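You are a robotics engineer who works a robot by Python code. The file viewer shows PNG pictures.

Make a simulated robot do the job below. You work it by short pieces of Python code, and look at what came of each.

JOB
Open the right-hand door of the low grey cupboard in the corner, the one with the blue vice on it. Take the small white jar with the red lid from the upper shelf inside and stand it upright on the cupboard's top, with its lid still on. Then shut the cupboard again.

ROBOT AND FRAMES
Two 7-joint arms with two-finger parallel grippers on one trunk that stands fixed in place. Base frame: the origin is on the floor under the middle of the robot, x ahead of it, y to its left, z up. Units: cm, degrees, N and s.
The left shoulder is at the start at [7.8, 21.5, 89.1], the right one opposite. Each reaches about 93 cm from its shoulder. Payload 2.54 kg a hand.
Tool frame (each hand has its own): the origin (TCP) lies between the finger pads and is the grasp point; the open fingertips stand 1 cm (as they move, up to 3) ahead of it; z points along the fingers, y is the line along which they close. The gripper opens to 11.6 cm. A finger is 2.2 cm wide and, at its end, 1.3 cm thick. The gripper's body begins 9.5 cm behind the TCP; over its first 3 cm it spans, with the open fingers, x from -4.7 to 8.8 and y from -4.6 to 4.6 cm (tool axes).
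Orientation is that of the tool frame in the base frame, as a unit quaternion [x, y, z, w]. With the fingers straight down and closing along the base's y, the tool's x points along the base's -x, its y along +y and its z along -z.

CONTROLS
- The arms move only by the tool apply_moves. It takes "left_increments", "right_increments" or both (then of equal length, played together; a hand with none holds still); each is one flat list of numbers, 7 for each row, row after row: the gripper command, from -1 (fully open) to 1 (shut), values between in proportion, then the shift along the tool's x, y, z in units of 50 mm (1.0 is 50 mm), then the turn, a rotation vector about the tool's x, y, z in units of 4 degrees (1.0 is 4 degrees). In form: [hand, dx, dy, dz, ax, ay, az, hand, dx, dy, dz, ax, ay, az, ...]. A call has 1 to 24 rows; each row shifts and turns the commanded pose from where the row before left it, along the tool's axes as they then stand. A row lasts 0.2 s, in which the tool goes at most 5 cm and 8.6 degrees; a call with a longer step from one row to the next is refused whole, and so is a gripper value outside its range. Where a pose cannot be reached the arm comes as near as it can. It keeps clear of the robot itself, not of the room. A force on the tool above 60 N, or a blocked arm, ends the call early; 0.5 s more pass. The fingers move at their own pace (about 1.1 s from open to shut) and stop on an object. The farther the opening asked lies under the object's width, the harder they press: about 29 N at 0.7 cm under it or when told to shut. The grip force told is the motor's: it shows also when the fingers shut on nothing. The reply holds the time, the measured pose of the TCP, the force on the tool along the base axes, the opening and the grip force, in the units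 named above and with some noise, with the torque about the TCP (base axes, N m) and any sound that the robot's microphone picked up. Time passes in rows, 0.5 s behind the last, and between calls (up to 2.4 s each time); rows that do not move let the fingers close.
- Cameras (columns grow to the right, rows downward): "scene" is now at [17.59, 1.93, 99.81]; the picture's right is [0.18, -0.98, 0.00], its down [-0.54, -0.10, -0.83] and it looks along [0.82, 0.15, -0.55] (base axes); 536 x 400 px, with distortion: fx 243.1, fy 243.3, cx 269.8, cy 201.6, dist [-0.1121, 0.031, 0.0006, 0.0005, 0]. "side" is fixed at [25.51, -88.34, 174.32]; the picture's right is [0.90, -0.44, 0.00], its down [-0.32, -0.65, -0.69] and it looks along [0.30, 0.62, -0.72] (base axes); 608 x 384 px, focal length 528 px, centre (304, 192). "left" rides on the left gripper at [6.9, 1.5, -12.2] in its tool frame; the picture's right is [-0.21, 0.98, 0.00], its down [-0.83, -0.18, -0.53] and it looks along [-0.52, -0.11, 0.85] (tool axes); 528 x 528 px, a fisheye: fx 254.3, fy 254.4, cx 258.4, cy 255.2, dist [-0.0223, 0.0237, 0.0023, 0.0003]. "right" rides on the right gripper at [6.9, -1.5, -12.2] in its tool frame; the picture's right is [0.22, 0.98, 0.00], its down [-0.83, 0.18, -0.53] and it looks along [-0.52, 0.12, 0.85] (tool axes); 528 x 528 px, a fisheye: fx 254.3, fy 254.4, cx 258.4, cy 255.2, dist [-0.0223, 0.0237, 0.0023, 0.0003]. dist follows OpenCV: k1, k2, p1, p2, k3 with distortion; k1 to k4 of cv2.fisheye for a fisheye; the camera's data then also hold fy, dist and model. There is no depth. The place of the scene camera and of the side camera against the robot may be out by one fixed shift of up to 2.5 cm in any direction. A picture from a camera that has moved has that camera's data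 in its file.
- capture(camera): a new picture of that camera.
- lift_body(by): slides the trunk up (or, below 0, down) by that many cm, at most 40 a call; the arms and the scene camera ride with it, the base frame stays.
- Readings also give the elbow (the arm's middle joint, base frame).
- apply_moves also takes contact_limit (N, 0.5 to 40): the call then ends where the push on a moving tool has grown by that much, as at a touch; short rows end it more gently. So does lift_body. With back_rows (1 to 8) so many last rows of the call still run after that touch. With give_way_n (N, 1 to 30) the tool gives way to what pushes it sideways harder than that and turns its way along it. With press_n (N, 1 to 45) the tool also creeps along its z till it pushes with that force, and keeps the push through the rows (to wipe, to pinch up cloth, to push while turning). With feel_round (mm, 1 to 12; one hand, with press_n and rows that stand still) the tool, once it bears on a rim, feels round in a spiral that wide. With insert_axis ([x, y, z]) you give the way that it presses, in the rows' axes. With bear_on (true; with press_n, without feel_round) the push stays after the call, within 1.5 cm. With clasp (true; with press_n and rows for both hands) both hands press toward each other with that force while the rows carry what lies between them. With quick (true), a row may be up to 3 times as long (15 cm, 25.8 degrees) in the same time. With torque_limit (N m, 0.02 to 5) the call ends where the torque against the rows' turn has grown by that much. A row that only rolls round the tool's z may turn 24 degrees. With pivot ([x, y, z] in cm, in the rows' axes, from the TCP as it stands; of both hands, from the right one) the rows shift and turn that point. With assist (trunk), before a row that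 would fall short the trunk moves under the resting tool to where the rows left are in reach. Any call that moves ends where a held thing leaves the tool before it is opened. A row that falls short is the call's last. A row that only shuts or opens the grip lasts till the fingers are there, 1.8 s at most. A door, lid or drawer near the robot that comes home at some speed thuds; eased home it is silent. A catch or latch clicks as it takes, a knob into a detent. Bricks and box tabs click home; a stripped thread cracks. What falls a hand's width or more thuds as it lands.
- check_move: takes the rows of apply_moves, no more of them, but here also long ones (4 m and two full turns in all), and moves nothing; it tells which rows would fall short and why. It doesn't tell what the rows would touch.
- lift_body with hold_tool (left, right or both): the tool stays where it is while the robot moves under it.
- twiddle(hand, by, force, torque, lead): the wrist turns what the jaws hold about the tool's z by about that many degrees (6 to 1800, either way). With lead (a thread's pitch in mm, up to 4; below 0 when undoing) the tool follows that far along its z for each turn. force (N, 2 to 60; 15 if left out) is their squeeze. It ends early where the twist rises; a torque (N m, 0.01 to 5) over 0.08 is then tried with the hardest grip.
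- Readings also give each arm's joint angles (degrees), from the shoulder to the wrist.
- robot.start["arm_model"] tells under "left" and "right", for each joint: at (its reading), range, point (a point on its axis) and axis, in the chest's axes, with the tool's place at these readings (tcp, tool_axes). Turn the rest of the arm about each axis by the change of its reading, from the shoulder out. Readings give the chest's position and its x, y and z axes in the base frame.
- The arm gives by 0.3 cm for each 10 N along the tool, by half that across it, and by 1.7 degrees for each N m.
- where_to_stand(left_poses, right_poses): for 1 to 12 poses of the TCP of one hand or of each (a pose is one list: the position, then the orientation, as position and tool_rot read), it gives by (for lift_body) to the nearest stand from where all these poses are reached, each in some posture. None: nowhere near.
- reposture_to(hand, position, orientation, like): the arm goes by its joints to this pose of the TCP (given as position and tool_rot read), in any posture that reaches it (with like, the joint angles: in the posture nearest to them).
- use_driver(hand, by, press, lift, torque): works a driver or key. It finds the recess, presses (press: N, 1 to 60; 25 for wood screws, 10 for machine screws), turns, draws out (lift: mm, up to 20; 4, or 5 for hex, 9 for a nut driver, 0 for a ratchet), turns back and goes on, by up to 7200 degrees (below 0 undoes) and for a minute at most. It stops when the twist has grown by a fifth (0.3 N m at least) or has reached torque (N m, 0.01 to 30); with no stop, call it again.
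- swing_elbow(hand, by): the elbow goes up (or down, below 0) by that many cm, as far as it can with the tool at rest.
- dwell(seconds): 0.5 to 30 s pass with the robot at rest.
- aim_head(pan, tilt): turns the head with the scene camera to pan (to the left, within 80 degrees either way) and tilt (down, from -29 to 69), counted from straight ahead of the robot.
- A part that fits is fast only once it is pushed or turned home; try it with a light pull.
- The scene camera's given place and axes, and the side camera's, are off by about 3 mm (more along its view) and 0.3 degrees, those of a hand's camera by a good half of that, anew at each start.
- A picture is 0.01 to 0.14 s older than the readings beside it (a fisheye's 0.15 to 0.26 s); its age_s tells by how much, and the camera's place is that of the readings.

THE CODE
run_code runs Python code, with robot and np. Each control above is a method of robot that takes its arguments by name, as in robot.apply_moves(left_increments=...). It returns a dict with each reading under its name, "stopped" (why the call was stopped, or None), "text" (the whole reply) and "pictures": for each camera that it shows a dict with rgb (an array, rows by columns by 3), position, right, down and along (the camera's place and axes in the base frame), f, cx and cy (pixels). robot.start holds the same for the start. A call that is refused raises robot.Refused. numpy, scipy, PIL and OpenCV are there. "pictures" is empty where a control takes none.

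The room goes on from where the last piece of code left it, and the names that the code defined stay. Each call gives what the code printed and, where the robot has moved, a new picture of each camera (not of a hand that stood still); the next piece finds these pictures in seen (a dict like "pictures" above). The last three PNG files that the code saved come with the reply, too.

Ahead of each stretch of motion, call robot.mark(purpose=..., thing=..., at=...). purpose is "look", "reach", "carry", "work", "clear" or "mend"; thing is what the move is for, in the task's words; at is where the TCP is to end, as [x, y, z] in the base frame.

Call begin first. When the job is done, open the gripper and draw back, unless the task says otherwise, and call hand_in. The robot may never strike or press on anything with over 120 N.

Request:
begin()

```text
The code runs in /workdir/runs/start0.
t: 0.0
left_position: [39.26, 10.55, 110.9]
left_tool_rot: [-0.001, 1.0, -0.001, 0.0]
left_force: [0.4, 0.8, 0.2]
left_moment: [-0.02, 0.03, 0.01]
left_gripper_width: 11.6
left_grasp_force: 0.0
left_joint angles: [156.0, 25.6, -107.3, 77.6, 146.0, -115.2, 55.9]
left_elbow: [21.57, 34.99, 118.4]
right_position: [33.42, -23.26, 103.49]
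right_tool_rot: [0.0, 1.0, 0.0, 0.001]
right_force: [-1.2, 0.0, 0.5]
right_moment: [0.02, -0.01, 0.03]
right_gripper_width: 11.6
right_grasp_force: 0.0
right_joint angles: [-4.3, 134.2, 50.2, 103.6, -33.0, 108.9, -133.3]
right_elbow: [10.97, -45.67, 114.22]
trunk travel left (down, up): [-12.7, 16.2]
chest position: [4.7, -0.0, 89.05]
chest axes: [[1.0, 0.0004, 0.0], [-0.0004, 1.0, 0.0], [0.0, 0.0, 1.0]]
head pan, tilt: [10.1, 33.6]
at 0 s; pictures: scene, right, left, side
```

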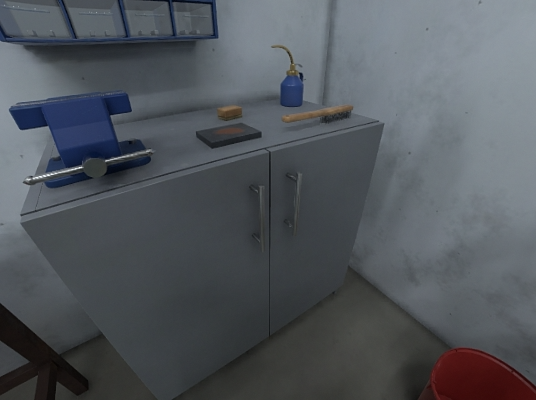

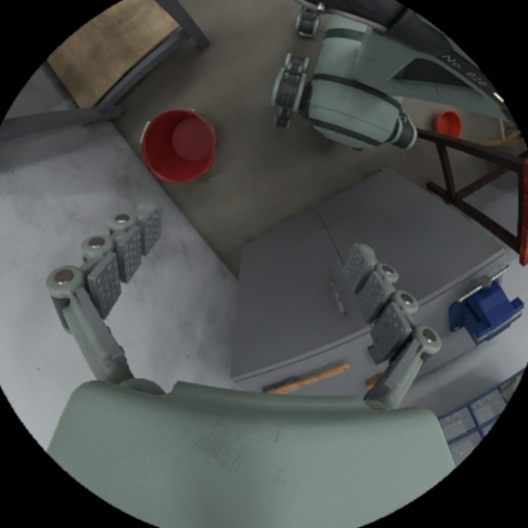

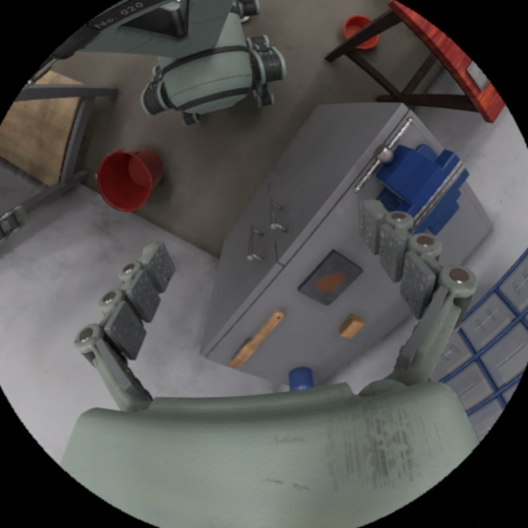

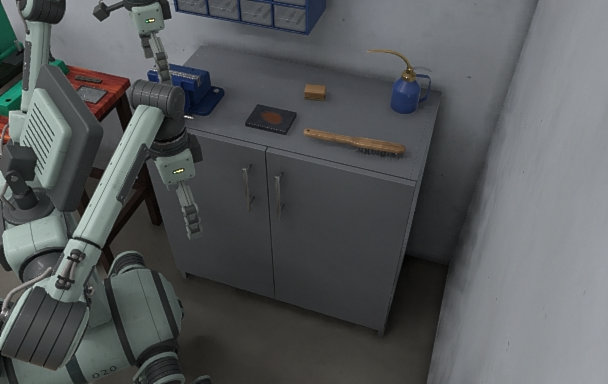

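```python
import cv2, pickle
from PIL import Image
S=robot.start
print(S.keys())
print(S['arm_model'])
P0=S['pictures']
for k,v in P0.items():
    print(k,{a:b for a,b in v.items() if a!='rgb'})
def zoom(p,box,name,s=4,gamma=0.8,grid=10):
    im=p['rgb'] if isinstance(p,dict) else p
    x0,y0,x1,y1=box
    a=np.array(im)[y0:y1,x0:x1]
    a=(255*(a/255.)**gamma).astype(np.uint8)
    a=cv2.resize(a,None,fx=s,fy=s,interpolation=cv2.INTER_CUBIC)
    if grid:
        for x in range((x0+grid-1)//grid*grid,x1,grid):
            X=int((x-x0+.5)*s); cv2.line(a,(X,0),(X,6),(255,255,0),1)
            if x%(2*grid)==0: cv2.putText(a,str(x),(X-12,18),0,0.4,(255,255,0),1)
        for y in range((y0+grid-1)//grid*grid,y1,grid):
            Y=int((y-y0+.5)*s); cv2.line(a,(0,Y),(6,Y),(255,255,0),1)
            if y%(2*grid)==0: cv2.putText(a,str(y),(8,Y+4),0,0.4,(255,255,0),1)
    Image.fromarray(a).save(name)
zoom(P0['scene'],(220,90,420,260),'a.png',5)
zoom(P0['side'],(220,100,450,345),'b.png',4)
zoom(P0['left'],(180,160,380,400),'c.png',4)
```

```text
dict_keys(['stopped', 'text', 't', 'left_position', 'left_tool_rot', 'left_force', 'left_moment', 'left_gripper_width', 'left_grasp_force', 'left_joint angles', 'left_elbow', 'right_position', 'right_tool_rot', 'right_force', 'right_moment', 'right_gripper_width', 'right_grasp_force', 'right_joint angles', 'right_elbow', 'trunk travel left (down, up)', 'chest position', 'chest axes', 'head pan, tilt', 'pictures', 'arm_model'])
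{'left': {'at': [155.97, 25.57, -107.33, 77.56, 146.0, -115.17, 55.9], 'range': [[-66.0, 170.0], [-23.0, 147.0], [-147.0, 147.0], [2.0, 144.0], [-164.0, 164.0], [-115.0, 115.0], [-172.0, 172.0]], 'point': [[3.0, 15.06, 0.0], [3.0, 21.5, 0.0], [6.86, 26.03, 8.65], [16.74, 34.88, 29.35], [22.8, 27.96, 35.49], [34.56, 10.67, 45.35], [34.56, 10.66, 39.85]], 'axis': [[0.0, -1.0, 0.0], [-0.9133, 0.0, 0.4072], [-0.3673, -0.4316, -0.8239], [0.8195, 0.2687, -0.5061], [-0.5086, 0.7479, -0.4265], [-0.827, -0.5622, 0.0004], [-0.0004, 0.0013, 1.0]], 'slides': [False, False, False, False, False, False, False], 'tcp': [34.57, 10.63, 21.85], 'tool_axes': [[-1.0, -0.0019, -0.0004], [-0.0019, 1.0, -0.0013], [0.0004, -0.0013, -1.0]]}, 'right': {'at': [-4.31, 134.18, 50.19, 103.6, -33.02, 108.89, -133.29], 'range': [[-66.0, 170.0], [-23.0, 147.0], [-147.0, 147.0], [2.0, 144.0], [-164.0, 164.0], [-115.0, 115.0], [-172.0, 172.0]], 'point': [[3.0, -15.06, 0.0], [3.0, -21.5, 0.0], [3.55, -29.03, 7.3], [6.19, -45.53, 25.32], [13.67, -39.18, 30.43], [28.66, -23.25, 37.92], [28.66, -23.25, 32.42]], 'axis': [[0.0, -1.0, 0.0], [-0.9972, 0.0, 0.0751], [0.0523, -0.7172, 0.6949], [-0.7315, 0.4462, 0.5156], [0.6484, 0.689, 0.3238], [-0.7282, 0.6853, 0.0], [0.0, 0.0, -1.0]], 'slides': [False, False, False, False, False, False, False], 'tcp': [28.66, -23.25, 14.42], 'tool_axes': [[-1.0, -0.0004, 0.0], [-0.0004, 1.0, 0.0], [0.0, 0.0, -1.0]]}}
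scene {'position': array([17.59,  1.93, 99.81]), 'right': array([ 0.176 , -0.9844,  0.    ]), 'down': array([-0.5446, -0.0974, -0.833 ]), 'along': array([ 0.82  ,  0.1466, -0.5532]), 'f': 243.1, 'cx': 269.8, 'cy': 201.6, 'fy': 243.3, 'dist': array([-0.1121,  0.031 ,  0.0006,  0.0005,  0.    ]), 'model': 'radial', 'age_s': 0.043}
right {'position': array([ 26.47, -24.62, 115.79]), 'right': array([-2.155e-01,  9.765e-01,  4.000e-04]), 'down': array([0.8262, 0.1821, 0.5332]), 'along': array([ 0.5206,  0.1153, -0.846 ]), 'f': 254.3, 'cx': 258.4, 'cy': 255.2, 'fy': 254.4, 'dist': array([-0.0223,  0.0237,  0.0023,  0.0003]), 'model': 'fisheye', 'age_s': 0.155}
left {'position': array([ 32.38,  12.06, 123.14]), 'right': array([ 0.2128,  0.9771, -0.003 ]), 'down': array([ 0.826 , -0.1783,  0.5348]), 'along': array([ 0.522 , -0.1163, -0.845 ]), 'f': 254.3, 'cx': 258.4, 'cy': 255.2, 'fy': 254.4, 'dist': array([-0.0223,  0.0237,  0.0023,  0.0003]), 'model': 'fisheye', 'age_s': 0.195}
side {'position': array([ 25.51, -88.34, 174.32]), 'right': array([ 0.8986, -0.4388,  0.    ]), 'down': array([-0.3156, -0.6463, -0.6948]), 'along': array([ 0.3048,  0.6243, -0.7192]), 'f': 527.5, 'cx': 304.0, 'cy': 192.0, 'age_s': 0.092}
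at 0 s; pictures: a.png, b.png, c.png
```

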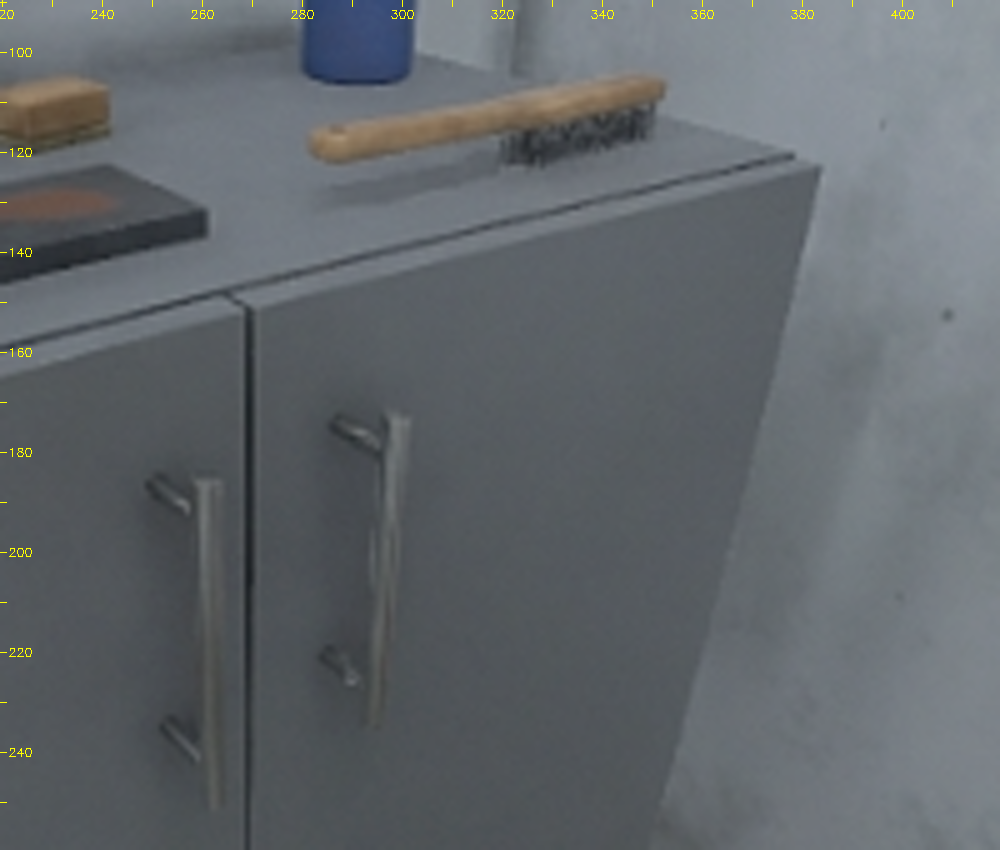

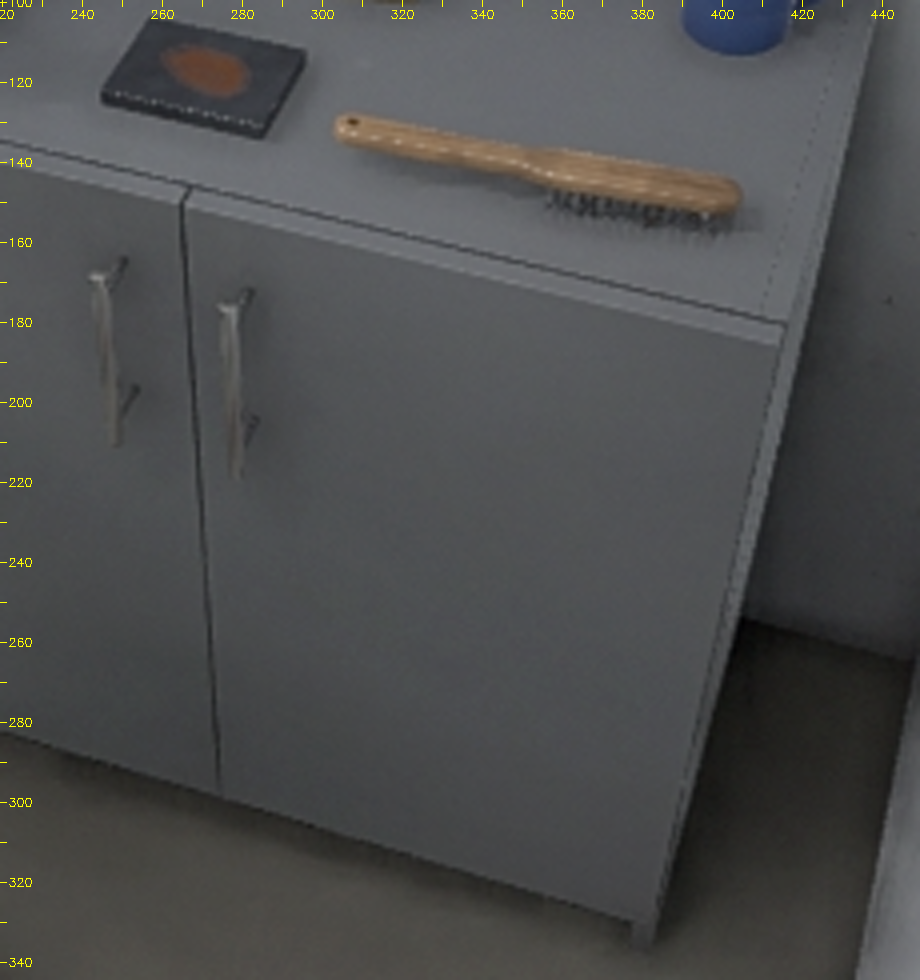

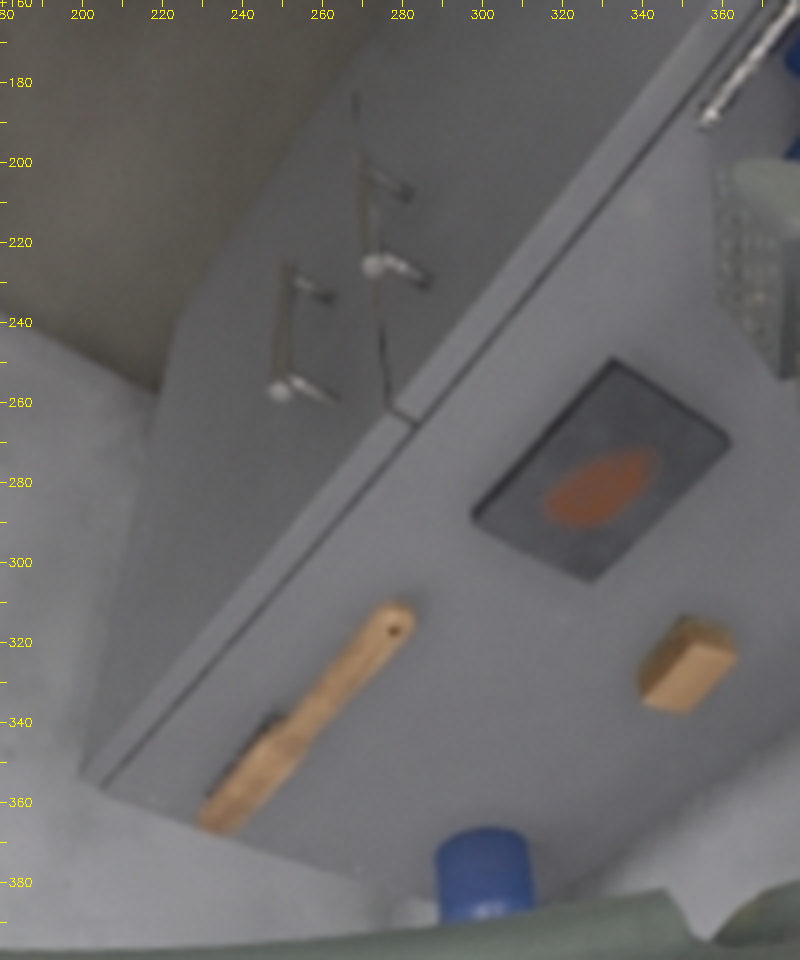

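```python
zoom(P0['right'],(220,190,420,410),'a.png',5)
zoom(P0['scene'],(0,60,300,260),'b.png',4)
zoom(P0['side'],(130,20,460,200),'c.png',4)
```

```text
at 0 s; pictures: a.png, b.png, c.png
```

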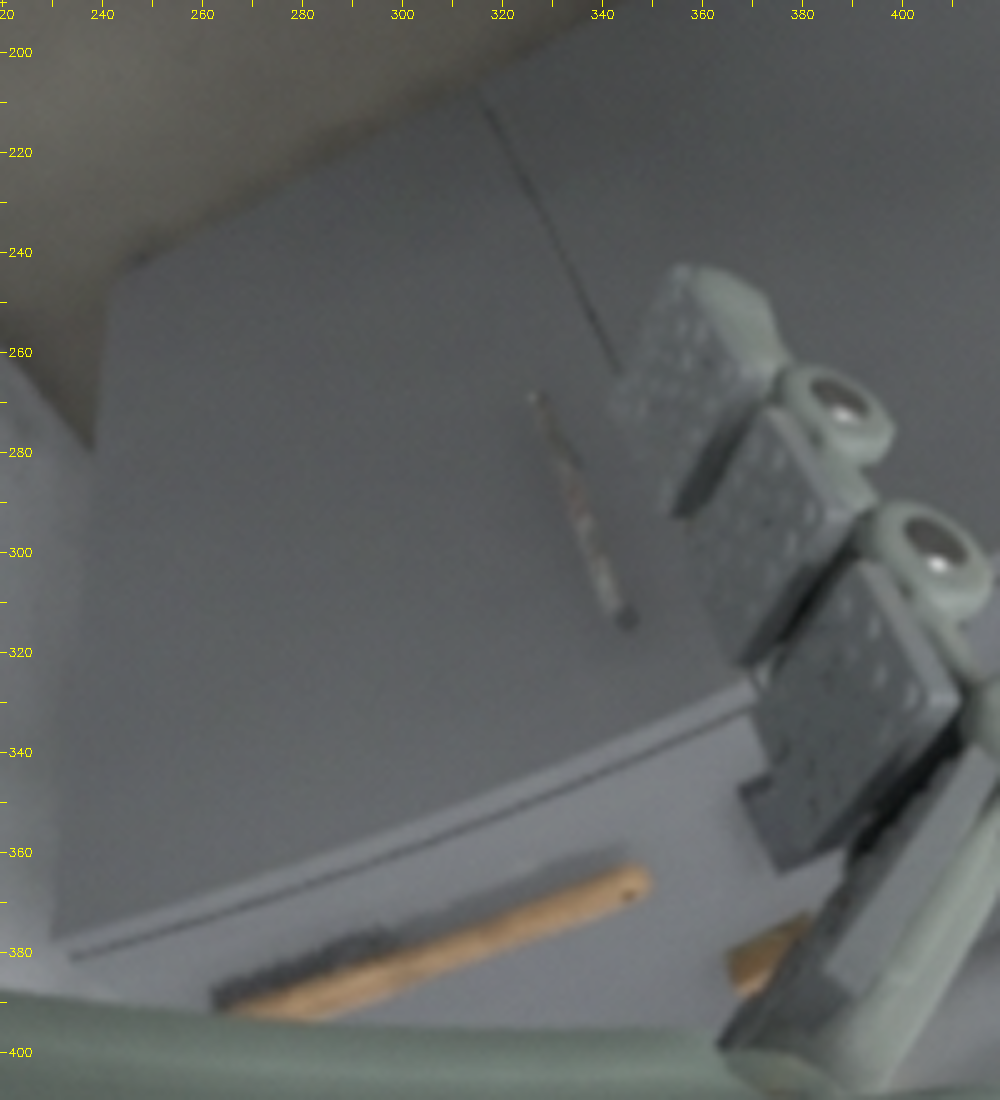

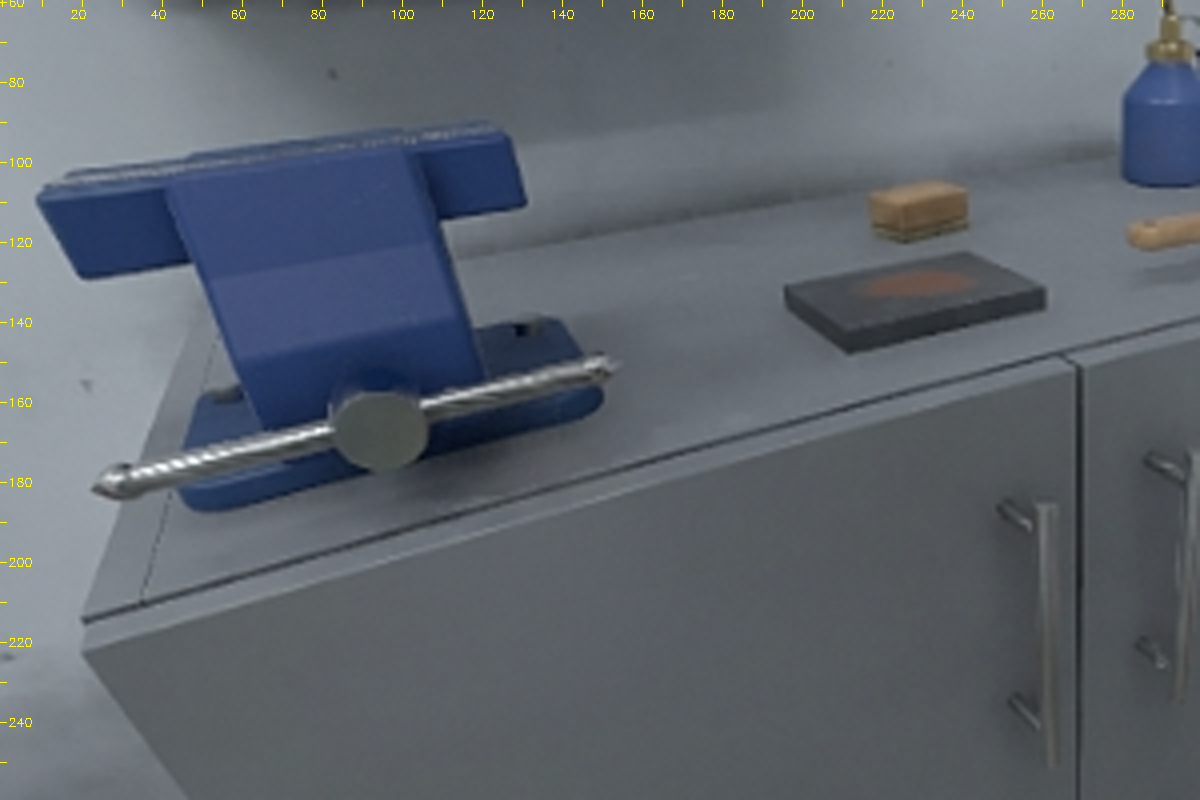

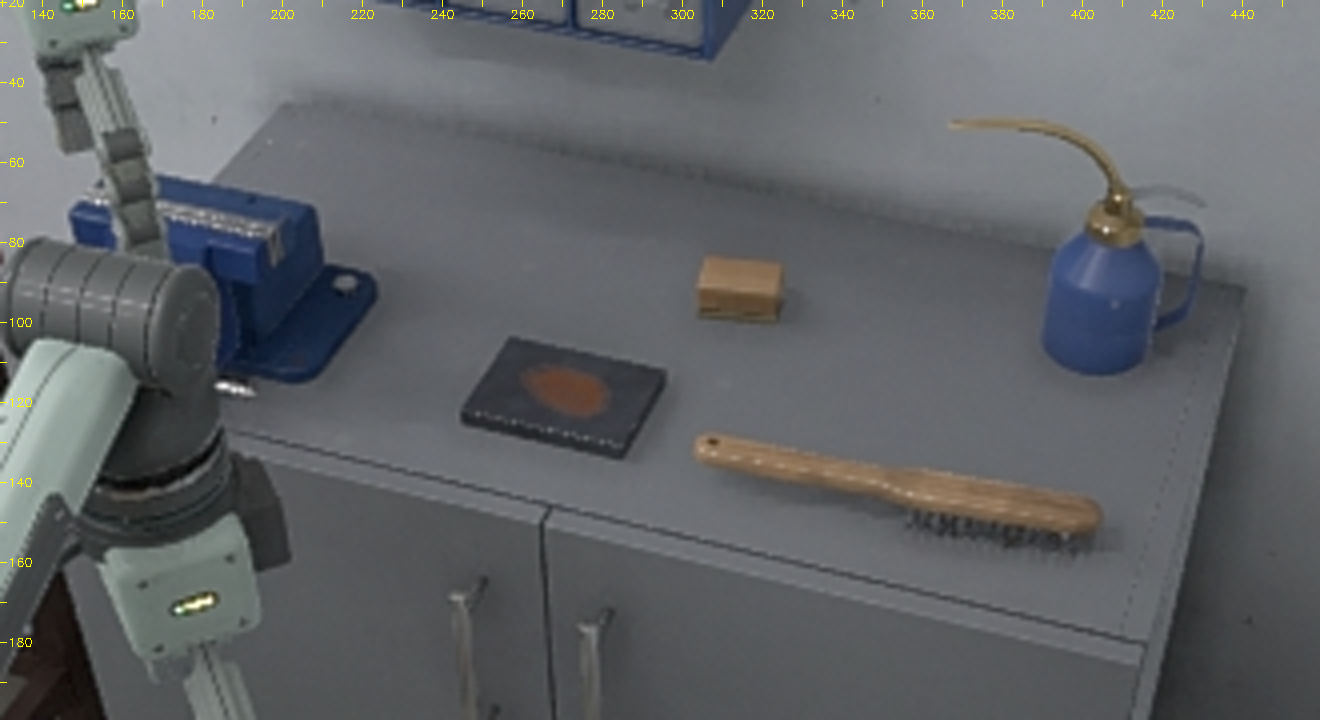

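```python
from scipy.optimize import least_squares
from scipy.spatial.transform import Rotation as Rot, Slerp
np.set_printoptions(precision=2,suppress=True,linewidth=160)
def camR(p): return np.array([p['right'],p['down'],p['along']],float)
def proj(p,X,sh=0,rot=None):
    X=np.atleast_2d(np.array(X,float))
    c=(X-(np.array(p['position'])+sh))@camR(p).T
    if rot is not None: c=Rot.from_rotvec(rot).apply(c)
    f=p['f'];fy=p.get('fy',f)
    m=p.get('model')
    if m=='fisheye':
        r=np.hypot(c[:,0],c[:,1]);th=np.arctan2(r,c[:,2]);k=p['dist']
        td=th*(1+k[0]*th**2+k[1]*th**4+k[2]*th**6+k[3]*th**8)
        x=c[:,0]/r*td;y=c[:,1]/r*td
    else:
        x=c[:,0]/c[:,2];y=c[:,1]/c[:,2]
        if m:
            k1,k2,p1,p2,k3=p['dist'];r2=x*x+y*y;g=1+k1*r2+k2*r2**2+k3*r2**3
            x,y=x*g+2*p1*x*y+p2*(r2+2*x*x),y*g+p1*(r2+2*y*y)+2*p2*x*y
    return np.c_[f*x+p['cx'],fy*y+p['cy']].squeeze()
def ray(p,uv):
    K=np.array([[p['f'],0,p['cx']],[0,p.get('fy',p['f']),p['cy']],[0,0,1.]])
    pt=np.array(uv,float).reshape(1,1,2);m=p.get('model')
    if m=='fisheye': n=cv2.fisheye.undistortPoints(pt,K,np.array(p['dist'],float))
    elif m: n=cv2.undistortPointsIter(pt,K,np.array(p['dist'],float),None,None,(3,100,1e-9)) if hasattr(cv2,'undistortPointsIter') else cv2.undistortPoints(pt,K,np.array(p['dist'],float))
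    else: n=cv2.undistortPoints(pt,K,None)
    d=np.r_[n.ravel(),1]@camR(p);return d/np.linalg.norm(d)
def tri(obs):
    A=np.zeros((3,3));b=np.zeros(3)
    for p,uv,sh in obs:
        d=ray(p,uv);M=np.eye(3)-np.outer(d,d);A+=M;b+=M@(np.array(p['position'])+sh)
    return np.linalg.solve(A,b)
def zp(box0,s,X,Y): return (box0[0]+X/s-.5,box0[1]+Y/s-.5)
sc=lambda X,Y:zp((220,90),5,X,Y); sc2=lambda X,Y:zp((0,60),4,X,Y)
sd=lambda X,Y:zp((220,100),4,X,Y); sd2=lambda X,Y:zp((130,20),4,X,Y)
lf=lambda X,Y:zp((180,160),4,X,Y); rt=lambda X,Y:zp((220,190),5,X,Y)
OBS={
'hR_top':{'scene':sc(398,416),'side':sd(228,309),'left':lf(280,391),'right':rt(626,620)},
'hR_bot':{'scene':sc(375,724),'side':sd(238,478),'left':lf(288,263),'right':rt(537,394)},
'hL_top':{'scene':sc(208,482),'side':sd(99,276),'left':lf(373,266)},
'hL_bot':{'scene':sc(215,808),'side':sd(114,444),'left':lf(363,155)},
'postR_top':{'scene':sc(337,424),'side':sd(249,292),'left':lf(335,399)},
'postR_bot':{'scene':sc(326,653),'side':sd(254,420),'left':lf(333,299)},
'gap_front':{'scene':sc(250,310),'side':sd(183,203),'left':lf(389,408)},
'gap_back':{'scene':sc(223,292),'side':sd(190,186),'left':lf(418,427)},
'gap_bot':{'scene':(269.5,336.5),'side':sd(220,795),'right':rt(477,93)},
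'cornR_front':{'scene':sc(822,169),'side':sd(779,345),'left':lf(79,773),'right':rt(51,941)},
'cornR_back':{'scene':sc(795,156),'side':sd(785,323),'left':lf(103,788),'right':rt(70,959)},
'brushhole':{'scene':sc(337,130),'side':sd(353,122),'left':lf(394,631),'right':rt(629,895)},
'plate_fr':{'scene':sc(207,209),'side':sd(263,123),'left':lf(475,519)},
'plate_br':{'scene':sc(110,165),'side':sd(305,51),'left':lf(592,582)},
'plate_fl':{'scene':sc2(846,329),'side':sd(102,91),'left':lf(617,360)},
'plate_bl':{'scene':sc2(784,286),'side':sd(150,19),'left':lf(732,441)},
}
names=list(OBS)
X0=np.array([tri([(P0[c],uv,0) for c,uv in OBS[n].items()]) for n in names])
cams=['scene','side','left','right']
def res(v):
    sh=dict(zip(cams,v[:12].reshape(4,3)));ro=dict(zip(cams,v[12:24].reshape(4,3)));X=v[24:].reshape(-1,3);r=[]
    for n,x in zip(names,X):
        for c,uv in OBS[n].items(): r+=list((proj(P0[c],x,sh[c],ro[c])-uv)/0.5)
    r+=list(v[:6]/1.5)+list(v[6:12]/0.2)+list(v[12:18]/np.radians(.3))+list(v[18:24]/np.radians(.2))
    return np.array(r)
o=least_squares(res,np.r_[np.zeros(24),X0.ravel()],loss='soft_l1')
SH=dict(zip(cams,o.x[:12].reshape(4,3)));RO=dict(zip(cams,o.x[12:24].reshape(4,3)));print(SH,{k:np.degrees(v) for k,v in RO.items()})
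PT=dict(zip(names,o.x[24:].reshape(-1,3)))
for n in names: print(n,PT[n],{c:(proj(P0[c],PT[n],SH[c],RO[c])-uv).round(1).tolist() for c,uv in OBS[n].items()})
```

```text
{'scene': array([-0.56, -0.46, -1.96]), 'side': array([-0.66, -0.66, -2.08]), 'left': array([ 0.01, -0.  ,  0.04]), 'right': array([0.01, 0.02, 0.01])} {'scene': array([-0.06, -0.06, -0.02]), 'side': array([-0.02,  0.01, -0.01]), 'left': array([ 0.01,  0.08, -0.08]), 'right': array([-0.05, -0.06,  0.17])}
hR_top [61.9   3.39 75.52] {'scene': [-0.1, -0.4], 'side': [0.0, -0.6], 'left': [0.1, -0.2], 'right': [-2.0, -2.4]}
hR_bot [62.01  3.3  58.59] {'scene': [0.2, 0.6], 'side': [0.2, -0.3], 'left': [-0.1, -0.4], 'right': [0.2, 1.2]}
hL_top [55.44  9.91 75.37] {'scene': [0.1, -0.3], 'side': [0.2, 0.2], 'left': [0.1, -0.4]}
hL_bot [55.2   9.97 58.73] {'scene': [-0.3, -0.2], 'side': [0.3, 0.1], 'left': [-0.3, -0.3]}
postR_top [64.48  6.04 73.49] {'scene': [0.2, 0.1], 'side': [-0.2, -0.0], 'left': [0.2, 0.2]}
postR_bot [64.5   6.07 60.8 ] {'scene': [0.3, 0.2], 'side': [-0.0, -0.2], 'left': [0.2, 0.0]}
gap_front [61.49  9.41 79.8 ] {'scene': [0.0, -0.2], 'side': [-0.0, 0.5], 'left': [0.2, -0.0]}
gap_back [62.66 10.7  80.01] {'scene': [0.2, -0.2], 'side': [0.3, -0.1], 'left': [0.1, -0.7]}
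gap_bot [61.06  9.44  9.26] {'scene': [-0.1, -0.7], 'side': [0.0, 0.1], 'right': [0.0, -1.0]}
cornR_front [ 89.45 -18.61  79.57] {'scene': [0.1, 0.1], 'side': [-0.2, 0.4], 'left': [0.2, 0.8], 'right': [0.1, 0.1]}
cornR_back [ 90.82 -17.28  79.82] {'scene': [0.0, 0.2], 'side': [0.1, 0.0], 'left': [-0.2, 0.1], 'right': [0.3, 0.1]}
brushhole [73.05  7.43 84.11] {'scene': [0.2, -0.1], 'side': [0.2, -0.0], 'left': [0.1, -0.8], 'right': [0.0, 0.2]}
plate_fr [68.79 12.73 81.4 ] {'scene': [-0.3, 0.0], 'side': [-0.3, 0.7], 'left': [-0.1, 1.0]}
plate_br [74.95 18.92 81.42] {'scene': [-0.3, 0.1], 'side': [0.0, -0.1], 'left': [-0.3, 0.0]}
plate_fl [60.35 21.01 81.44] {'scene': [-0.1, 0.4], 'side': [-0.5, -0.1], 'left': [-0.2, 1.4]}
plate_bl [66.58 27.24 81.45] {'scene': [-0.1, 0.4], 'side': [-0.2, -0.4], 'left': [-0.2, 0.3]}
at 0 s; pictures: none, as the robot has not moved
```

```python
O=np.array([61.4,9.42,0]);rr=np.array([1,-1,0])/2**.5;nn=np.array([1,1,0])/2**.5;ez=np.array([0,0,1.])
CB=np.array([rr,nn,ez])
toC=lambda X:(np.array(X)-O)@CB.T
toB=lambda c:np.array(c,float)@CB+O
def onz(p,uv,z,sh=0):
    d=ray(p,uv);c=np.array(p['position'])+sh;return c+d*(z-c[2])/d[2]
for n in names: print(n,toC(PT[n]))
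for c,uv in [('side',(448,265)),('side',(436,340)),('side',(429,380)),('scene',(352,268)),('scene',(445,344)),('right',(237,279)),('right',(160,187)),('left',(218,257)),('left',(140,217))]:
    x=onz(P0[c],uv,0,SH[c]);print('wall',c,x,toC(x))
for uv in [sd2(1245,290),sd2(283,102)]:
    x=onz(P0['side'],uv,80,SH['side']);print('topback',x,toC(x))
x=tri([(P0['left'],(125,181),0),(P0['right'],(178,146),0)]);print('bucket',x,toC(x))
x=tri([(P0['scene'],(218,38),SH['scene']),(P0['side'],sd2(710,57),SH['side'])]);print('wallbox corner',x,toC(x))
x=tri([(P0['scene'],sc2(616,366),SH['scene']),(P0['side'],sd2(255,392),SH['side']),(P0['left'],lf(704,125),0)]);print('vice bar end',x,toC(x))
x=tri([(P0['scene'],sc2(507,131),SH['scene']),(P0['side'],sd2(262,243),SH['side'])]);print('vice jaw',x,toC(x))
AM=S['arm_model']
def fk(hand,q,chest=np.array(S['chest position'])):
    m=AM[hand];R=np.eye(3);t=np.zeros(3);pts=[]
    for i in range(7):
        p=np.array(m['point'][i]);a=np.array(m['axis'][i]);a=a/np.linalg.norm(a)
        pts.append(R@p+t+chest)
        Ri=Rot.from_rotvec(a*np.radians(q[i]-m['at'][i])).as_matrix()
        t=R@(p-Ri@p)+t;R=R@Ri
    return R@np.array(m['tcp'])+t+chest,R@np.array(m['tool_axes']).T,np.array(pts)
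print(fk('right',S['right_joint angles']))
print(fk('left',S['left_joint angles']))
zoom(P0['side'],(0,0,608,384),'a.png',2,grid=20)
```

```text
hR_top [ 4.62 -3.91 75.52]
hR_bot [ 4.76 -3.89 58.59]
hL_top [-4.57 -3.87 75.37]
hL_bot [-4.78 -3.99 58.73]
postR_top [ 4.56 -0.21 73.49]
postR_bot [ 4.56 -0.18 60.8 ]
gap_front [ 0.07  0.06 79.8 ]
gap_back [-0.02  1.8  80.01]
gap_bot [-0.25 -0.23  9.26]
cornR_front [39.65  0.01 79.57]
cornR_back [39.68  1.92 79.82]
brushhole [ 9.65  6.84 84.11]
plate_fr [ 2.88  7.57 81.4 ]
plate_br [ 2.87 16.3  81.42]
plate_fl [-8.94  7.46 81.44]
plate_bl [-8.94 16.27 81.45]
wall side [131.84  -1.32   0.  ] [57.4  42.22  0.  ]
wall side [107.97 -26.23   0.  ] [58.14  7.73  0.  ]
wall side [ 97.05 -37.34   0.  ] [58.28 -7.85  0.  ]
wall scene [107.9  -25.97   0.  ] [57.9   7.85  0.  ]
wall scene [ 72.29 -60.55  -0.  ] [ 57.18 -41.77  -0.  ]
wall right [116.19 -17.35   0.  ] [57.67 19.81  0.  ]
wall right [ 69.34 -64.84   0.  ] [ 58.12 -46.89   0.  ]
wall left [104.74 -28.12   0.  ] [57.19  4.1   0.  ]
wall left [ 69.17 -65.24   0.  ] [ 58.29 -47.3    0.  ]
topback [118.69  10.4   80.  ] [39.81 41.2  80.  ]
topback [62.77 67.33 80.  ] [-39.98  41.91  80.  ]
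bucket [ 43.77 -51.4   22.43] [ 30.54 -55.48  22.43]
wallbox corner [ 81.93  25.9  100.13] [  2.86  26.17 100.13]
vice bar end [47.49 25.07 84.44] [-20.9    1.23  84.44]
vice jaw [50.79 29.74 92.48] [-21.87   6.87  92.48]
(array([ 33.35, -23.24, 103.48]), array([[-1., -0., -0.],
       [-0.,  1., -0.],
       [ 0., -0., -1.]]), array([[  7.7 , -15.06,  89.05],
       [  7.7 , -21.5 ,  89.05],
       [  8.25, -29.03,  96.35],
       [ 10.89, -45.52, 114.38],
       [ 18.36, -39.17, 119.49],
       [ 33.35, -23.23, 126.98],
       [ 33.35, -23.23, 121.48]]))
(array([ 39.23,  10.65, 110.91]), array([[-1., -0.,  0.],
       [-0.,  1., -0.],
       [-0., -0., -1.]]), array([[  7.7 ,  15.06,  89.05],
       [  7.7 ,  21.5 ,  89.05],
       [ 11.55,  26.03,  97.7 ],
       [ 21.42,  34.9 , 118.4 ],
       [ 27.47,  27.97, 124.55],
       [ 39.22,  10.68, 134.41],
       [ 39.22,  10.67, 128.91]]))
at 0 s; pictures: a.png
```

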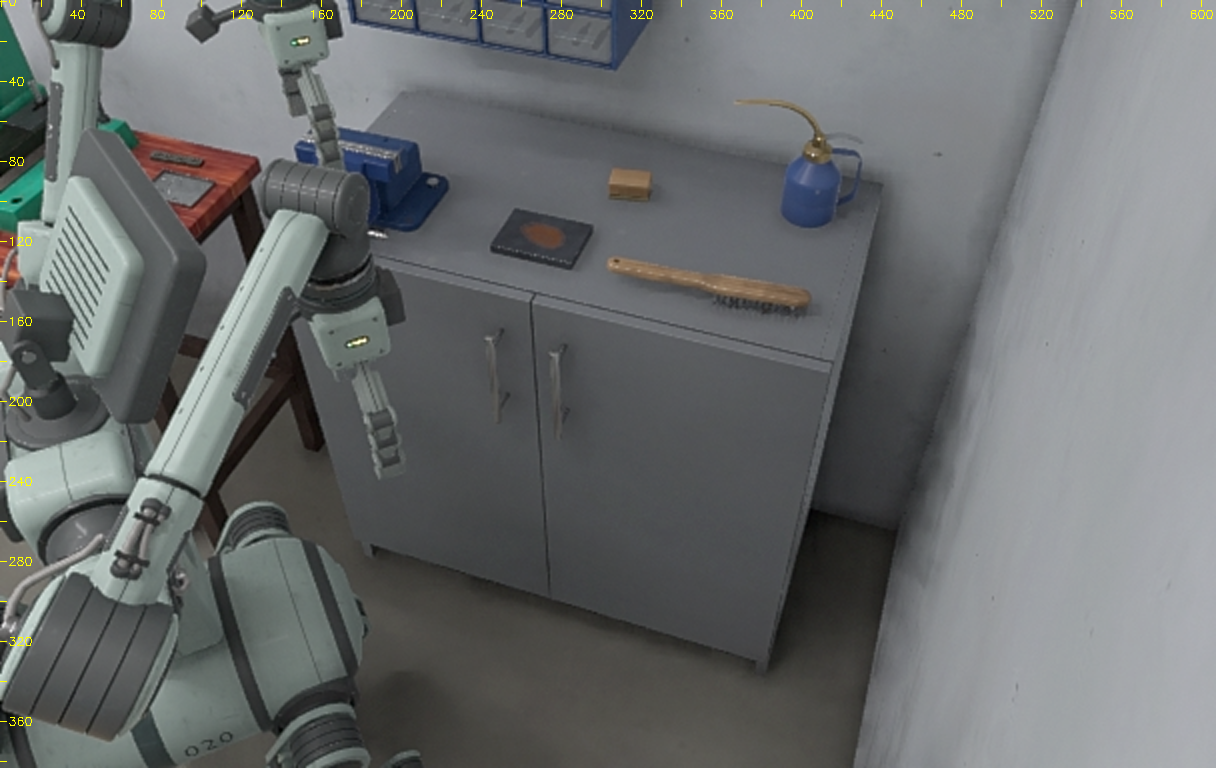

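```python
# bucket rim fit
rim={'right':[(143,143),(176,110),(215,145),(182,182),(153,120),(205,170),(155,173)],'left':[(97,180),(126,211),(152,182),(121,152)],'scene':[(462,348),(500,361),(440,358),(530,383)]}
def rb(v):
    return [np.linalg.norm(onz(P0[c],uv,v[2],SH[c])[:2]-v[:2])-v[3] for c in rim for uv in rim[c]]
o=least_squares(rb,[44,-51,25,13]);print(o.x,toC(o.x[:3]),o.fun)
def ori(head,pitch,up=1,roll=0):
    h,p=np.radians([head,pitch])
    z=np.array([np.cos(h)*np.cos(p),np.sin(h)*np.cos(p),-np.sin(p)])
    x=up*np.array([np.cos(h)*np.sin(p),np.sin(h)*np.sin(p),np.cos(p)])
    return Rot.from_matrix(np.c_[x,np.cross(z,x),z])*Rot.from_rotvec([0,0,np.radians(roll)])
def pose(r,h): return np.array(r[h+'_position'],float),Rot.from_quat(r[h+'_tool_rot'])
def rows(p0,path,grips):
    out=[];p,R=p0
    if np.isscalar(grips): grips=[grips]*len(path)
    for (p1,R1),g in zip(path,grips):
        out.append([float(g)]+list(R.inv().apply(p1-p)/5)+list(np.degrees((R.inv()*R1).as_rotvec())/4));p,R=p1,R1
    return np.array(out)
fl=lambda a:[float(x) for x in np.ravel(a)]
gw=lambda w:1-2*w/11.6
def ik(hand,p,R,q0,chest=np.array(S['chest position']),w=0.002):
    lo,hi=np.array(AM[hand]['range']).T
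    def f(q):
        a,b,_=fk(hand,q,chest)
        return np.r_[a-p,np.degrees((Rot.from_matrix(b).inv()*R).as_rotvec())*.5,w*(q-q0)]
    o=least_squares(f,np.clip(q0,lo+.01,hi-.01),bounds=(lo,hi));return o.x,np.linalg.norm(o.fun[:6])
H=toB([4.65,-3.9,68])
for up in (1,-1):
  for pitch in (0,25):
    R=ori(25,pitch,up)
    p0,R0=pose(S,'right')
    for sgn in ([1,-1] if up==1 else [0]):
        path=[];q=np.array(S['right_joint angles'])
        for s in np.linspace(0,1,25)[1:]:
            path.append((p0+(H-p0)*s,ori(25*s,90+(pitch-90)*s,-1,180*sgn*s)))
            q,e=ik('right',*path[-1],q)
        print(up,pitch,sgn,q,e)
        print(robot.check_move(right_increments=fl(rows((p0,R0),path,-1)))['text'])
```

```text
[ 43.5  -50.76  25.57  13.81] [ 29.9  -55.21  25.57] [-0.08 -0.02  0.22 -0.32  0.24 -0.22 -0.37  0.25  0.18  0.59 -0.59  0.07  0.   -0.08  0.12]
1 0 1 [ -66.    147.     56.41  122.92 -164.     50.94  107.03] 14.387205136273213
right hand would fall short: row 19, 20, 21, 22, 23, 24 (row 19: joint 1, 5 at its end (1 is at the shoulder); short by 1.5 cm and 6.0 degrees; another posture of the arm reaches the last pose; with assist the robot looks for a place from which the rows are in reach)
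1 0 -1 [ -34.81  147.     35.71  143.77 -164.     55.35 -172.  ] 37.65300299885953
right hand would fall short: row 9, 10, 11, 12, 13, 14, 15, 16, 17, 18, 19, 20, 21, 22, 23, 24 (row 9: joint 1, 7 at its end (1 is at the shoulder); short by 0.8 cm and 4.0 degrees; another posture of the arm reaches the last pose; with assist the robot looks for a place from which the rows are in reach)
1 25 1 [ -66.    147.     51.12  120.93 -164.     42.41  108.1 ] 6.118896036817421
right hand would fall short: row 21, 22, 23, 24 (row 21: joint 1, 2 at its end (1 is at the shoulder); short by 1.9 cm and 7.0 degrees; another posture of the arm reaches the last pose; with assist the robot looks for a place from which the rows are in reach)
1 25 -1 [ -32.49  147.     32.89  139.91 -164.     36.08 -172.  ] 35.75022940434303
right hand would fall short: row 9, 10, 11, 12, 13, 14, 15, 16, 17, 18, 19, 20, 21, 22, 23, 24 (row 9: joint 1, 7 at its end (1 is at the shoulder); short by 1.5 cm and 6.0 degrees; another posture of the arm reaches the last pose; with assist the robot looks for a place from which the rows are in reach)
-1 0 0 [ -66.    147.     56.41  122.92 -164.     50.94  -72.96] 14.387205137831522
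right hand would fall short: row 19, 20, 21, 22, 23, 24 (row 19: joint 1, 5 at its end (1 is at the shoulder); short by 1.6 cm and 3.0 degrees; another posture of the arm reaches the last pose; with assist the robot looks for a place from which the rows are in reach)
-1 25 0 [ -66.    147.     51.12  120.93 -164.     42.41  -71.9 ] 6.118896037893116
right hand would fall short: row 21, 22, 23, 24 (row 21: joint 1, 2 at its end (1 is at the shoulder); short by 1.9 cm and 3.0 degrees; another posture of the arm reaches the last pose; with assist the robot looks for a place from which the rows are in reach)
at 0 s; pictures: scene, side
```

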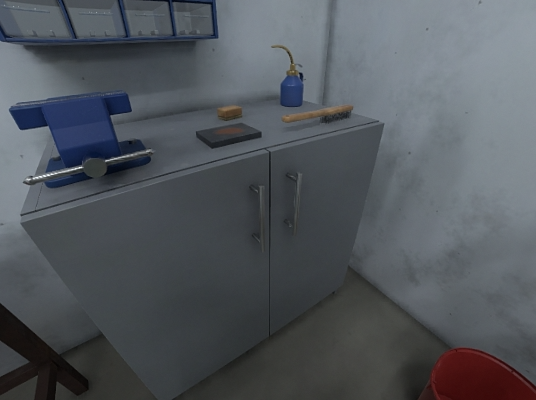

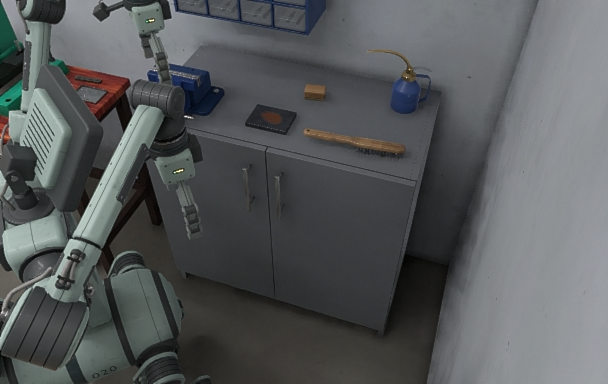

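```python
HINGE=np.array([39.6,1.0])
def handle(th,z=68):
    t=np.radians(th);v=np.array([4.65,-3.9])-HINGE
    return toB(np.r_[HINGE+np.array([[np.cos(t),-np.sin(t)],[np.sin(t),np.cos(t)]])@v,z])
rng=np.random.default_rng(0)
def sols(hand,p,R,n=40,chest=np.array(S['chest position'])):
    lo,hi=np.array(AM[hand]['range']).T;out=[]
    for i in range(n):
        q,e=ik(hand,p,R,rng.uniform(lo,hi),chest)
        if e<.1: out.append(q)
    return out
R=ori(25,15);pre=handle(0)-R.apply([0,0,9])
L=sols('right',pre,R,80)
L.sort(key=lambda q:fk('right',q)[2][3][2])
for q in L:
    q2=q.copy();em=0
    for th in range(0,81,10):
        q2,e=ik('right',handle(th),ori(25+th*.4,15),q2);em=max(em,e)
    print(q.round(0),fk('right',q)[2][3].round(0),'|',q2.round(0),toC(fk('right',q2)[2][3]).round(0),toC(fk('right',q2)[2][5]).round(0),round(em,1))
```

```text
[ -2.  -6. -21. 133.   2. -59. 172.] [  9. -17.  54.] | [ 31.  41.  12.  62. 101. -89. 105.] [ 11. -66.  68.] [ 43. -56.  74.] 0.0
[ -2.  -6. -21. 133.   2. -59. 172.] [  9. -17.  54.] | [ 31.  41.  12.  62. 101. -89. 105.] [ 11. -66.  68.] [ 43. -56.  74.] 0.0
[ -3.  -9. -20. 133.   3. -60. 168.] [  8. -15.  55.] | [ 31.  39.  15.  62.  99. -90. 105.] [ 11. -65.  67.] [ 43. -56.  74.] 0.0
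[ -7. -21. -15. 133.   5. -61. 153.] [ 6. -8. 57.] | [ 33.  34.  23.  62.  89. -96. 106.] [ 10. -62.  66.] [ 43. -56.  74.] 0.0
[ -7. -23. -15. 133.   5. -61. 151.] [ 6. -7. 57.] | [ 33.  34.  23.  62.  89. -96. 106.] [ 10. -62.  66.] [ 43. -56.  74.] 0.0
[ -7. -23. -15. 133.   5. -61. 151.] [ 6. -7. 57.] | [ 33.  34.  23.  62.  89. -96. 106.] [ 10. -62.  66.] [ 43. -56.  74.] 0.0
[ -7. -23. -15. 133.   5. -61. 151.] [ 6. -7. 57.] | [ 33.  34.  23.  62.  89. -96. 106.] [ 10. -62.  66.] [ 43. -56.  74.] 0.0
[ -7. -23. -15. 133.   5. -61. 151.] [ 6. -7. 57.] | [ 33.  34.  23.  62.  89. -96. 106.] [ 10. -62.  66.] [ 43. -56.  74.] 0.0
[ -7. -23. -15. 133.   5. -61. 151.] [ 6. -7. 57.] | [ 33.  34.  23.  62.  89. -96. 106.] [ 10. -62.  66.] [ 43. -56.  74.] 0.0
[ -7. -23. -15. 133.   5. -61. 151.] [ 6. -7. 57.] | [ 33.  34.  23.  62.  89. -96. 106.] [ 10. -62.  66.] [ 43. -56.  74.] 0.0
[  18.   25.  -43.  133.   -5.  -61. -144.] [ 19. -35.  59.] | [ 53.  69. -62.  62. -19.  64. -96.] [ 15. -74.  81.] [ 43. -56.  74.] 0.0
[  31.   35.  -56.  133.   -7.  -62. -127.] [ 24. -40.  64.] | [ 51.  69. -59.  62. -20.  65. -95.] [ 15. -74.  81.] [ 43. -56.  74.] 0.0
[  59.   43.  -85.  133.   -9.  -66. -101.] [ 31. -44.  75.] | [ 48.  68. -53.  62. -24.  65. -94.] [ 15. -74.  80.] [ 43. -56.  74.] 0.0
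[  75.   42. -101.  133.  -10.  -68.  -88.] [ 34. -44.  82.] | [ 46.  67. -50.  62. -26.  66. -93.] [ 14. -74.  80.] [ 43. -56.  74.] 0.0
[  87.   39. -114.  133.  -10.  -69.  -77.] [ 36. -42.  87.] | [ 103.   65. -143.   62. -156.  -65.   62.] [ 17. -71.  91.] [ 43. -56.  74.] 0.0
[  90.   38. -117.  133.  -10.  -70.  -75.] [ 36. -42.  88.] | [ 103.   65. -143.   62. -156.  -65.   62.] [ 17. -71.  91.] [ 43. -56.  74.] 0.0
[ 101.   32. -128.  133.   -9.  -72.  -63.] [ 38. -39.  94.] | [ 103.   65. -143.   62. -156.  -65.   62.] [ 17. -71.  91.] [ 43. -56.  74.] 0.0
[ 119.   14. -147.  133.   -6.  -75.  -37.] [ 38. -29. 104.] | [ 103.   65. -143.   62. -156.  -65.   62.] [ 17. -71.  91.] [ 43. -56.  74.] 0.0
at 0 s; pictures: none, as the robot has not moved
```

```python
R=ori(28,12);pre=handle(0)-R.apply([0,0,9])
qt,e=ik('right',pre,R,np.array([40,39,-66,133,-7,-62,-118.]));print(qt,e,pre)
q0=np.array(S['right_joint angles'])
for s in np.linspace(0,1,13):
    p,Rm,pts=fk('right',q0+(qt-q0)*s)
    print(p,toC(p),'wrist',toC(pts[5]),'elb',toC(pts[3]))
q=qt
for d in (6,3,0):
    q,e=ik('right',handle(0)-R.apply([0,0,d]),R,q,w=.02)
for th in range(0,81,4):
    q,e=ik('right',handle(th),ori(28+th*.42,12),q,w=.02);print(th,q.round(0),round(e,2),toC(fk('right',q)[2][5]))
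```

```text
[  37.7    42.36  -65.09  132.56  -11.62  -54.97 -115.8 ] 0.0001959789903370352 [54.16 -0.76 69.87]
[ 33.35 -23.24 103.48] [  3.26 -42.93 103.48] wrist [  3.25 -42.92 126.98] elb [  3.13 -74.57 114.38]
[ 36.75 -23.42 101.  ] [  5.8  -40.65 101.  ] wrist [  9.15 -46.57 123.49] elb [  4.51 -77.88 110.91]
[ 40.36 -23.46  99.16] [  8.37 -38.13  99.16] wrist [ 14.13 -49.71 118.79] elb [  5.82 -80.54 106.92]
[ 44.06 -23.53  97.75] [ 11.04 -35.56  97.75] wrist [ 17.99 -51.95 113.09] elb [  7.06 -82.43 102.53]
[ 47.75 -23.67  96.41] [ 13.74 -33.05  96.41] wrist [ 20.59 -53.02 106.73] elb [  8.21 -83.49  97.87]
[ 51.29 -23.73  94.77] [ 16.29 -30.59  94.77] wrist [ 21.81 -52.79 100.14] elb [  9.28 -83.67  93.1 ]
[ 54.53 -23.4   92.53] [ 18.35 -28.06  92.53] wrist [ 21.59 -51.3   93.75] elb [ 10.23 -82.96  88.36]
[ 57.29 -22.29  89.54] [ 19.52 -25.33  89.54] wrist [ 19.94 -48.77  87.97] elb [ 11.04 -81.38  83.82]
[ 59.31 -20.06  85.88] [ 19.37 -22.32  85.88] wrist [ 16.94 -45.53  83.11] elb [ 11.68 -79.    79.6 ]
[ 60.27 -16.53  81.76] [ 17.55 -19.15  81.76] wrist [ 12.73 -42.02  79.36] elb [ 12.11 -75.89  75.83]
[ 59.86 -11.81  77.52] [ 13.92 -16.1   77.52] wrist [  7.53 -38.7   76.8 ] elb [ 12.3  -72.16  72.62]
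[57.84 -6.32 73.47] [  8.61 -13.65  73.47] wrist [  1.62 -36.01  75.33] elb [ 12.21 -67.95  70.04]
[54.16 -0.76 69.87] [  2.08 -12.32  69.87] wrist [ -4.64 -34.3   74.76] elb [ 11.8  -63.38  68.14]
0 [  43.   32.  -66.  116.  -10.  -49. -117.] 0.0 [ -2.07 -25.88  72.89]
4 [  42.   37.  -66.  119.   -8.  -46. -117.] 0.01 [ -1.   -28.49  72.89]
8 [  41.   42.  -65.  122.   -7.  -43. -116.] 0.01 [  0.24 -31.05  72.89]
12 [  40.   48.  -65.  125.   -7.  -39. -115.] 0.01 [  1.66 -33.54  72.89]
16 [  39.   53.  -64.  126.   -6.  -34. -114.] 0.01 [  3.24 -35.95  72.89]
20 [  38.   59.  -63.  127.   -6.  -28. -113.] 0.01 [  4.99 -38.28  72.89]
24 [  36.   64.  -61.  128.   -6.  -22. -111.] 0.02 [  6.88 -40.5   72.89]
28 [  34.   69.  -59.  127.   -6.  -16. -109.] 0.02 [  8.93 -42.61  72.9 ]
32 [  31.   73.  -55.  126.   -7.   -9. -107.] 0.03 [ 11.12 -44.6   72.91]
36 [  26.   76.  -50.  123.   -7.   -2. -106.] 0.05 [ 13.45 -46.45  72.93]
40 [  21.   78.  -45.  121.   -5.    5. -108.] 0.05 [ 15.9  -48.17  72.93]
44 [  19.   80.  -42.  117.   -3.   12. -109.] 0.03 [ 18.46 -49.76  72.91]
48 [  19.   82.  -42.  113.   -2.   19. -109.] 0.01 [ 21.11 -51.2   72.89]
52 [  20.   83.  -42.  108.   -3.   25. -108.] 0.02 [ 23.86 -52.47  72.88]
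56 [  22.   82.  -43.  103.   -6.   32. -105.] 0.02 [ 26.7  -53.56  72.88]
60 [  24.   81.  -43.   97.   -9.   38. -103.] 0.03 [ 29.62 -54.48  72.88]
64 [  27.   79.  -44.   90.  -12.   45. -100.] 0.03 [ 32.59 -55.22  72.88]
68 [ 31.  76. -44.  83. -16.  52. -98.] 0.03 [ 35.62 -55.77  72.88]
72 [ 36.  72. -45.  75. -19.  59. -96.] 0.03 [ 38.68 -56.14  72.89]
76 [ 41.  68. -46.  66. -23.  67. -95.] 0.04 [ 41.77 -56.32  72.89]
80 [ 47.  63. -48.  54. -27.  74. -95.] 0.05 [ 44.86 -56.31  72.89]
at 0 s; pictures: none, as the robot has not moved
```

```python
robot.mark(purpose="reach",thing="handle of the right-hand cupboard door",at=fl(handle(0)))
r=robot.reposture_to(hand='right',position=fl(pre),orientation=fl(R.as_quat()),like=fl(qt))
print(r['text'])
```

```text
t: 3.1
left_position: [39.22, 10.63, 111.05]
left_tool_rot: [-0.001, 1.0, -0.001, 0.0]
left_force: [-0.9, -1.1, 0.0]
left_moment: [0.03, 0.0, 0.0]
left_gripper_width: 11.6
left_grasp_force: 0.0
left_joint angles: [156.1, 25.4, -107.3, 77.2, 146.1, -115.5, 55.9]
left_elbow: [21.67, 34.72, 118.19]
right_position: [47.24, -23.9, 96.21]
right_tool_rot: [0.259, 0.794, 0.546, 0.066]
right_force: [-0.1, 0.8, 0.3]
right_moment: [-0.02, -0.01, 0.01]
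right_gripper_width: 11.6
right_grasp_force: 0.0
right_joint angles: [15.9, 102.2, 4.9, 114.1, -23.3, 53.8, -129.1]
right_elbow: [7.74, -55.83, 96.9]
the right forearm leant on something, up to 52 N
trunk travel left (down, up): [-12.6, 16.3]
chest position: [4.86, -0.06, 88.97]
chest axes: [[1.0, 0.0, -0.0001], [0.0, 1.0, 0.0], [0.0001, 0.0, 1.0]]
head pan, tilt: [10.1, 33.6]
hardest press of base, trunk or arm so far: 41 N
stops so far: 1
stopped (right hand): the arm was blocked (forearm on something outside); the commanded pose is now the measured one
at 3 s; hardest press of base, trunk or arm so far: 41 N; pictures: scene, right, side
```

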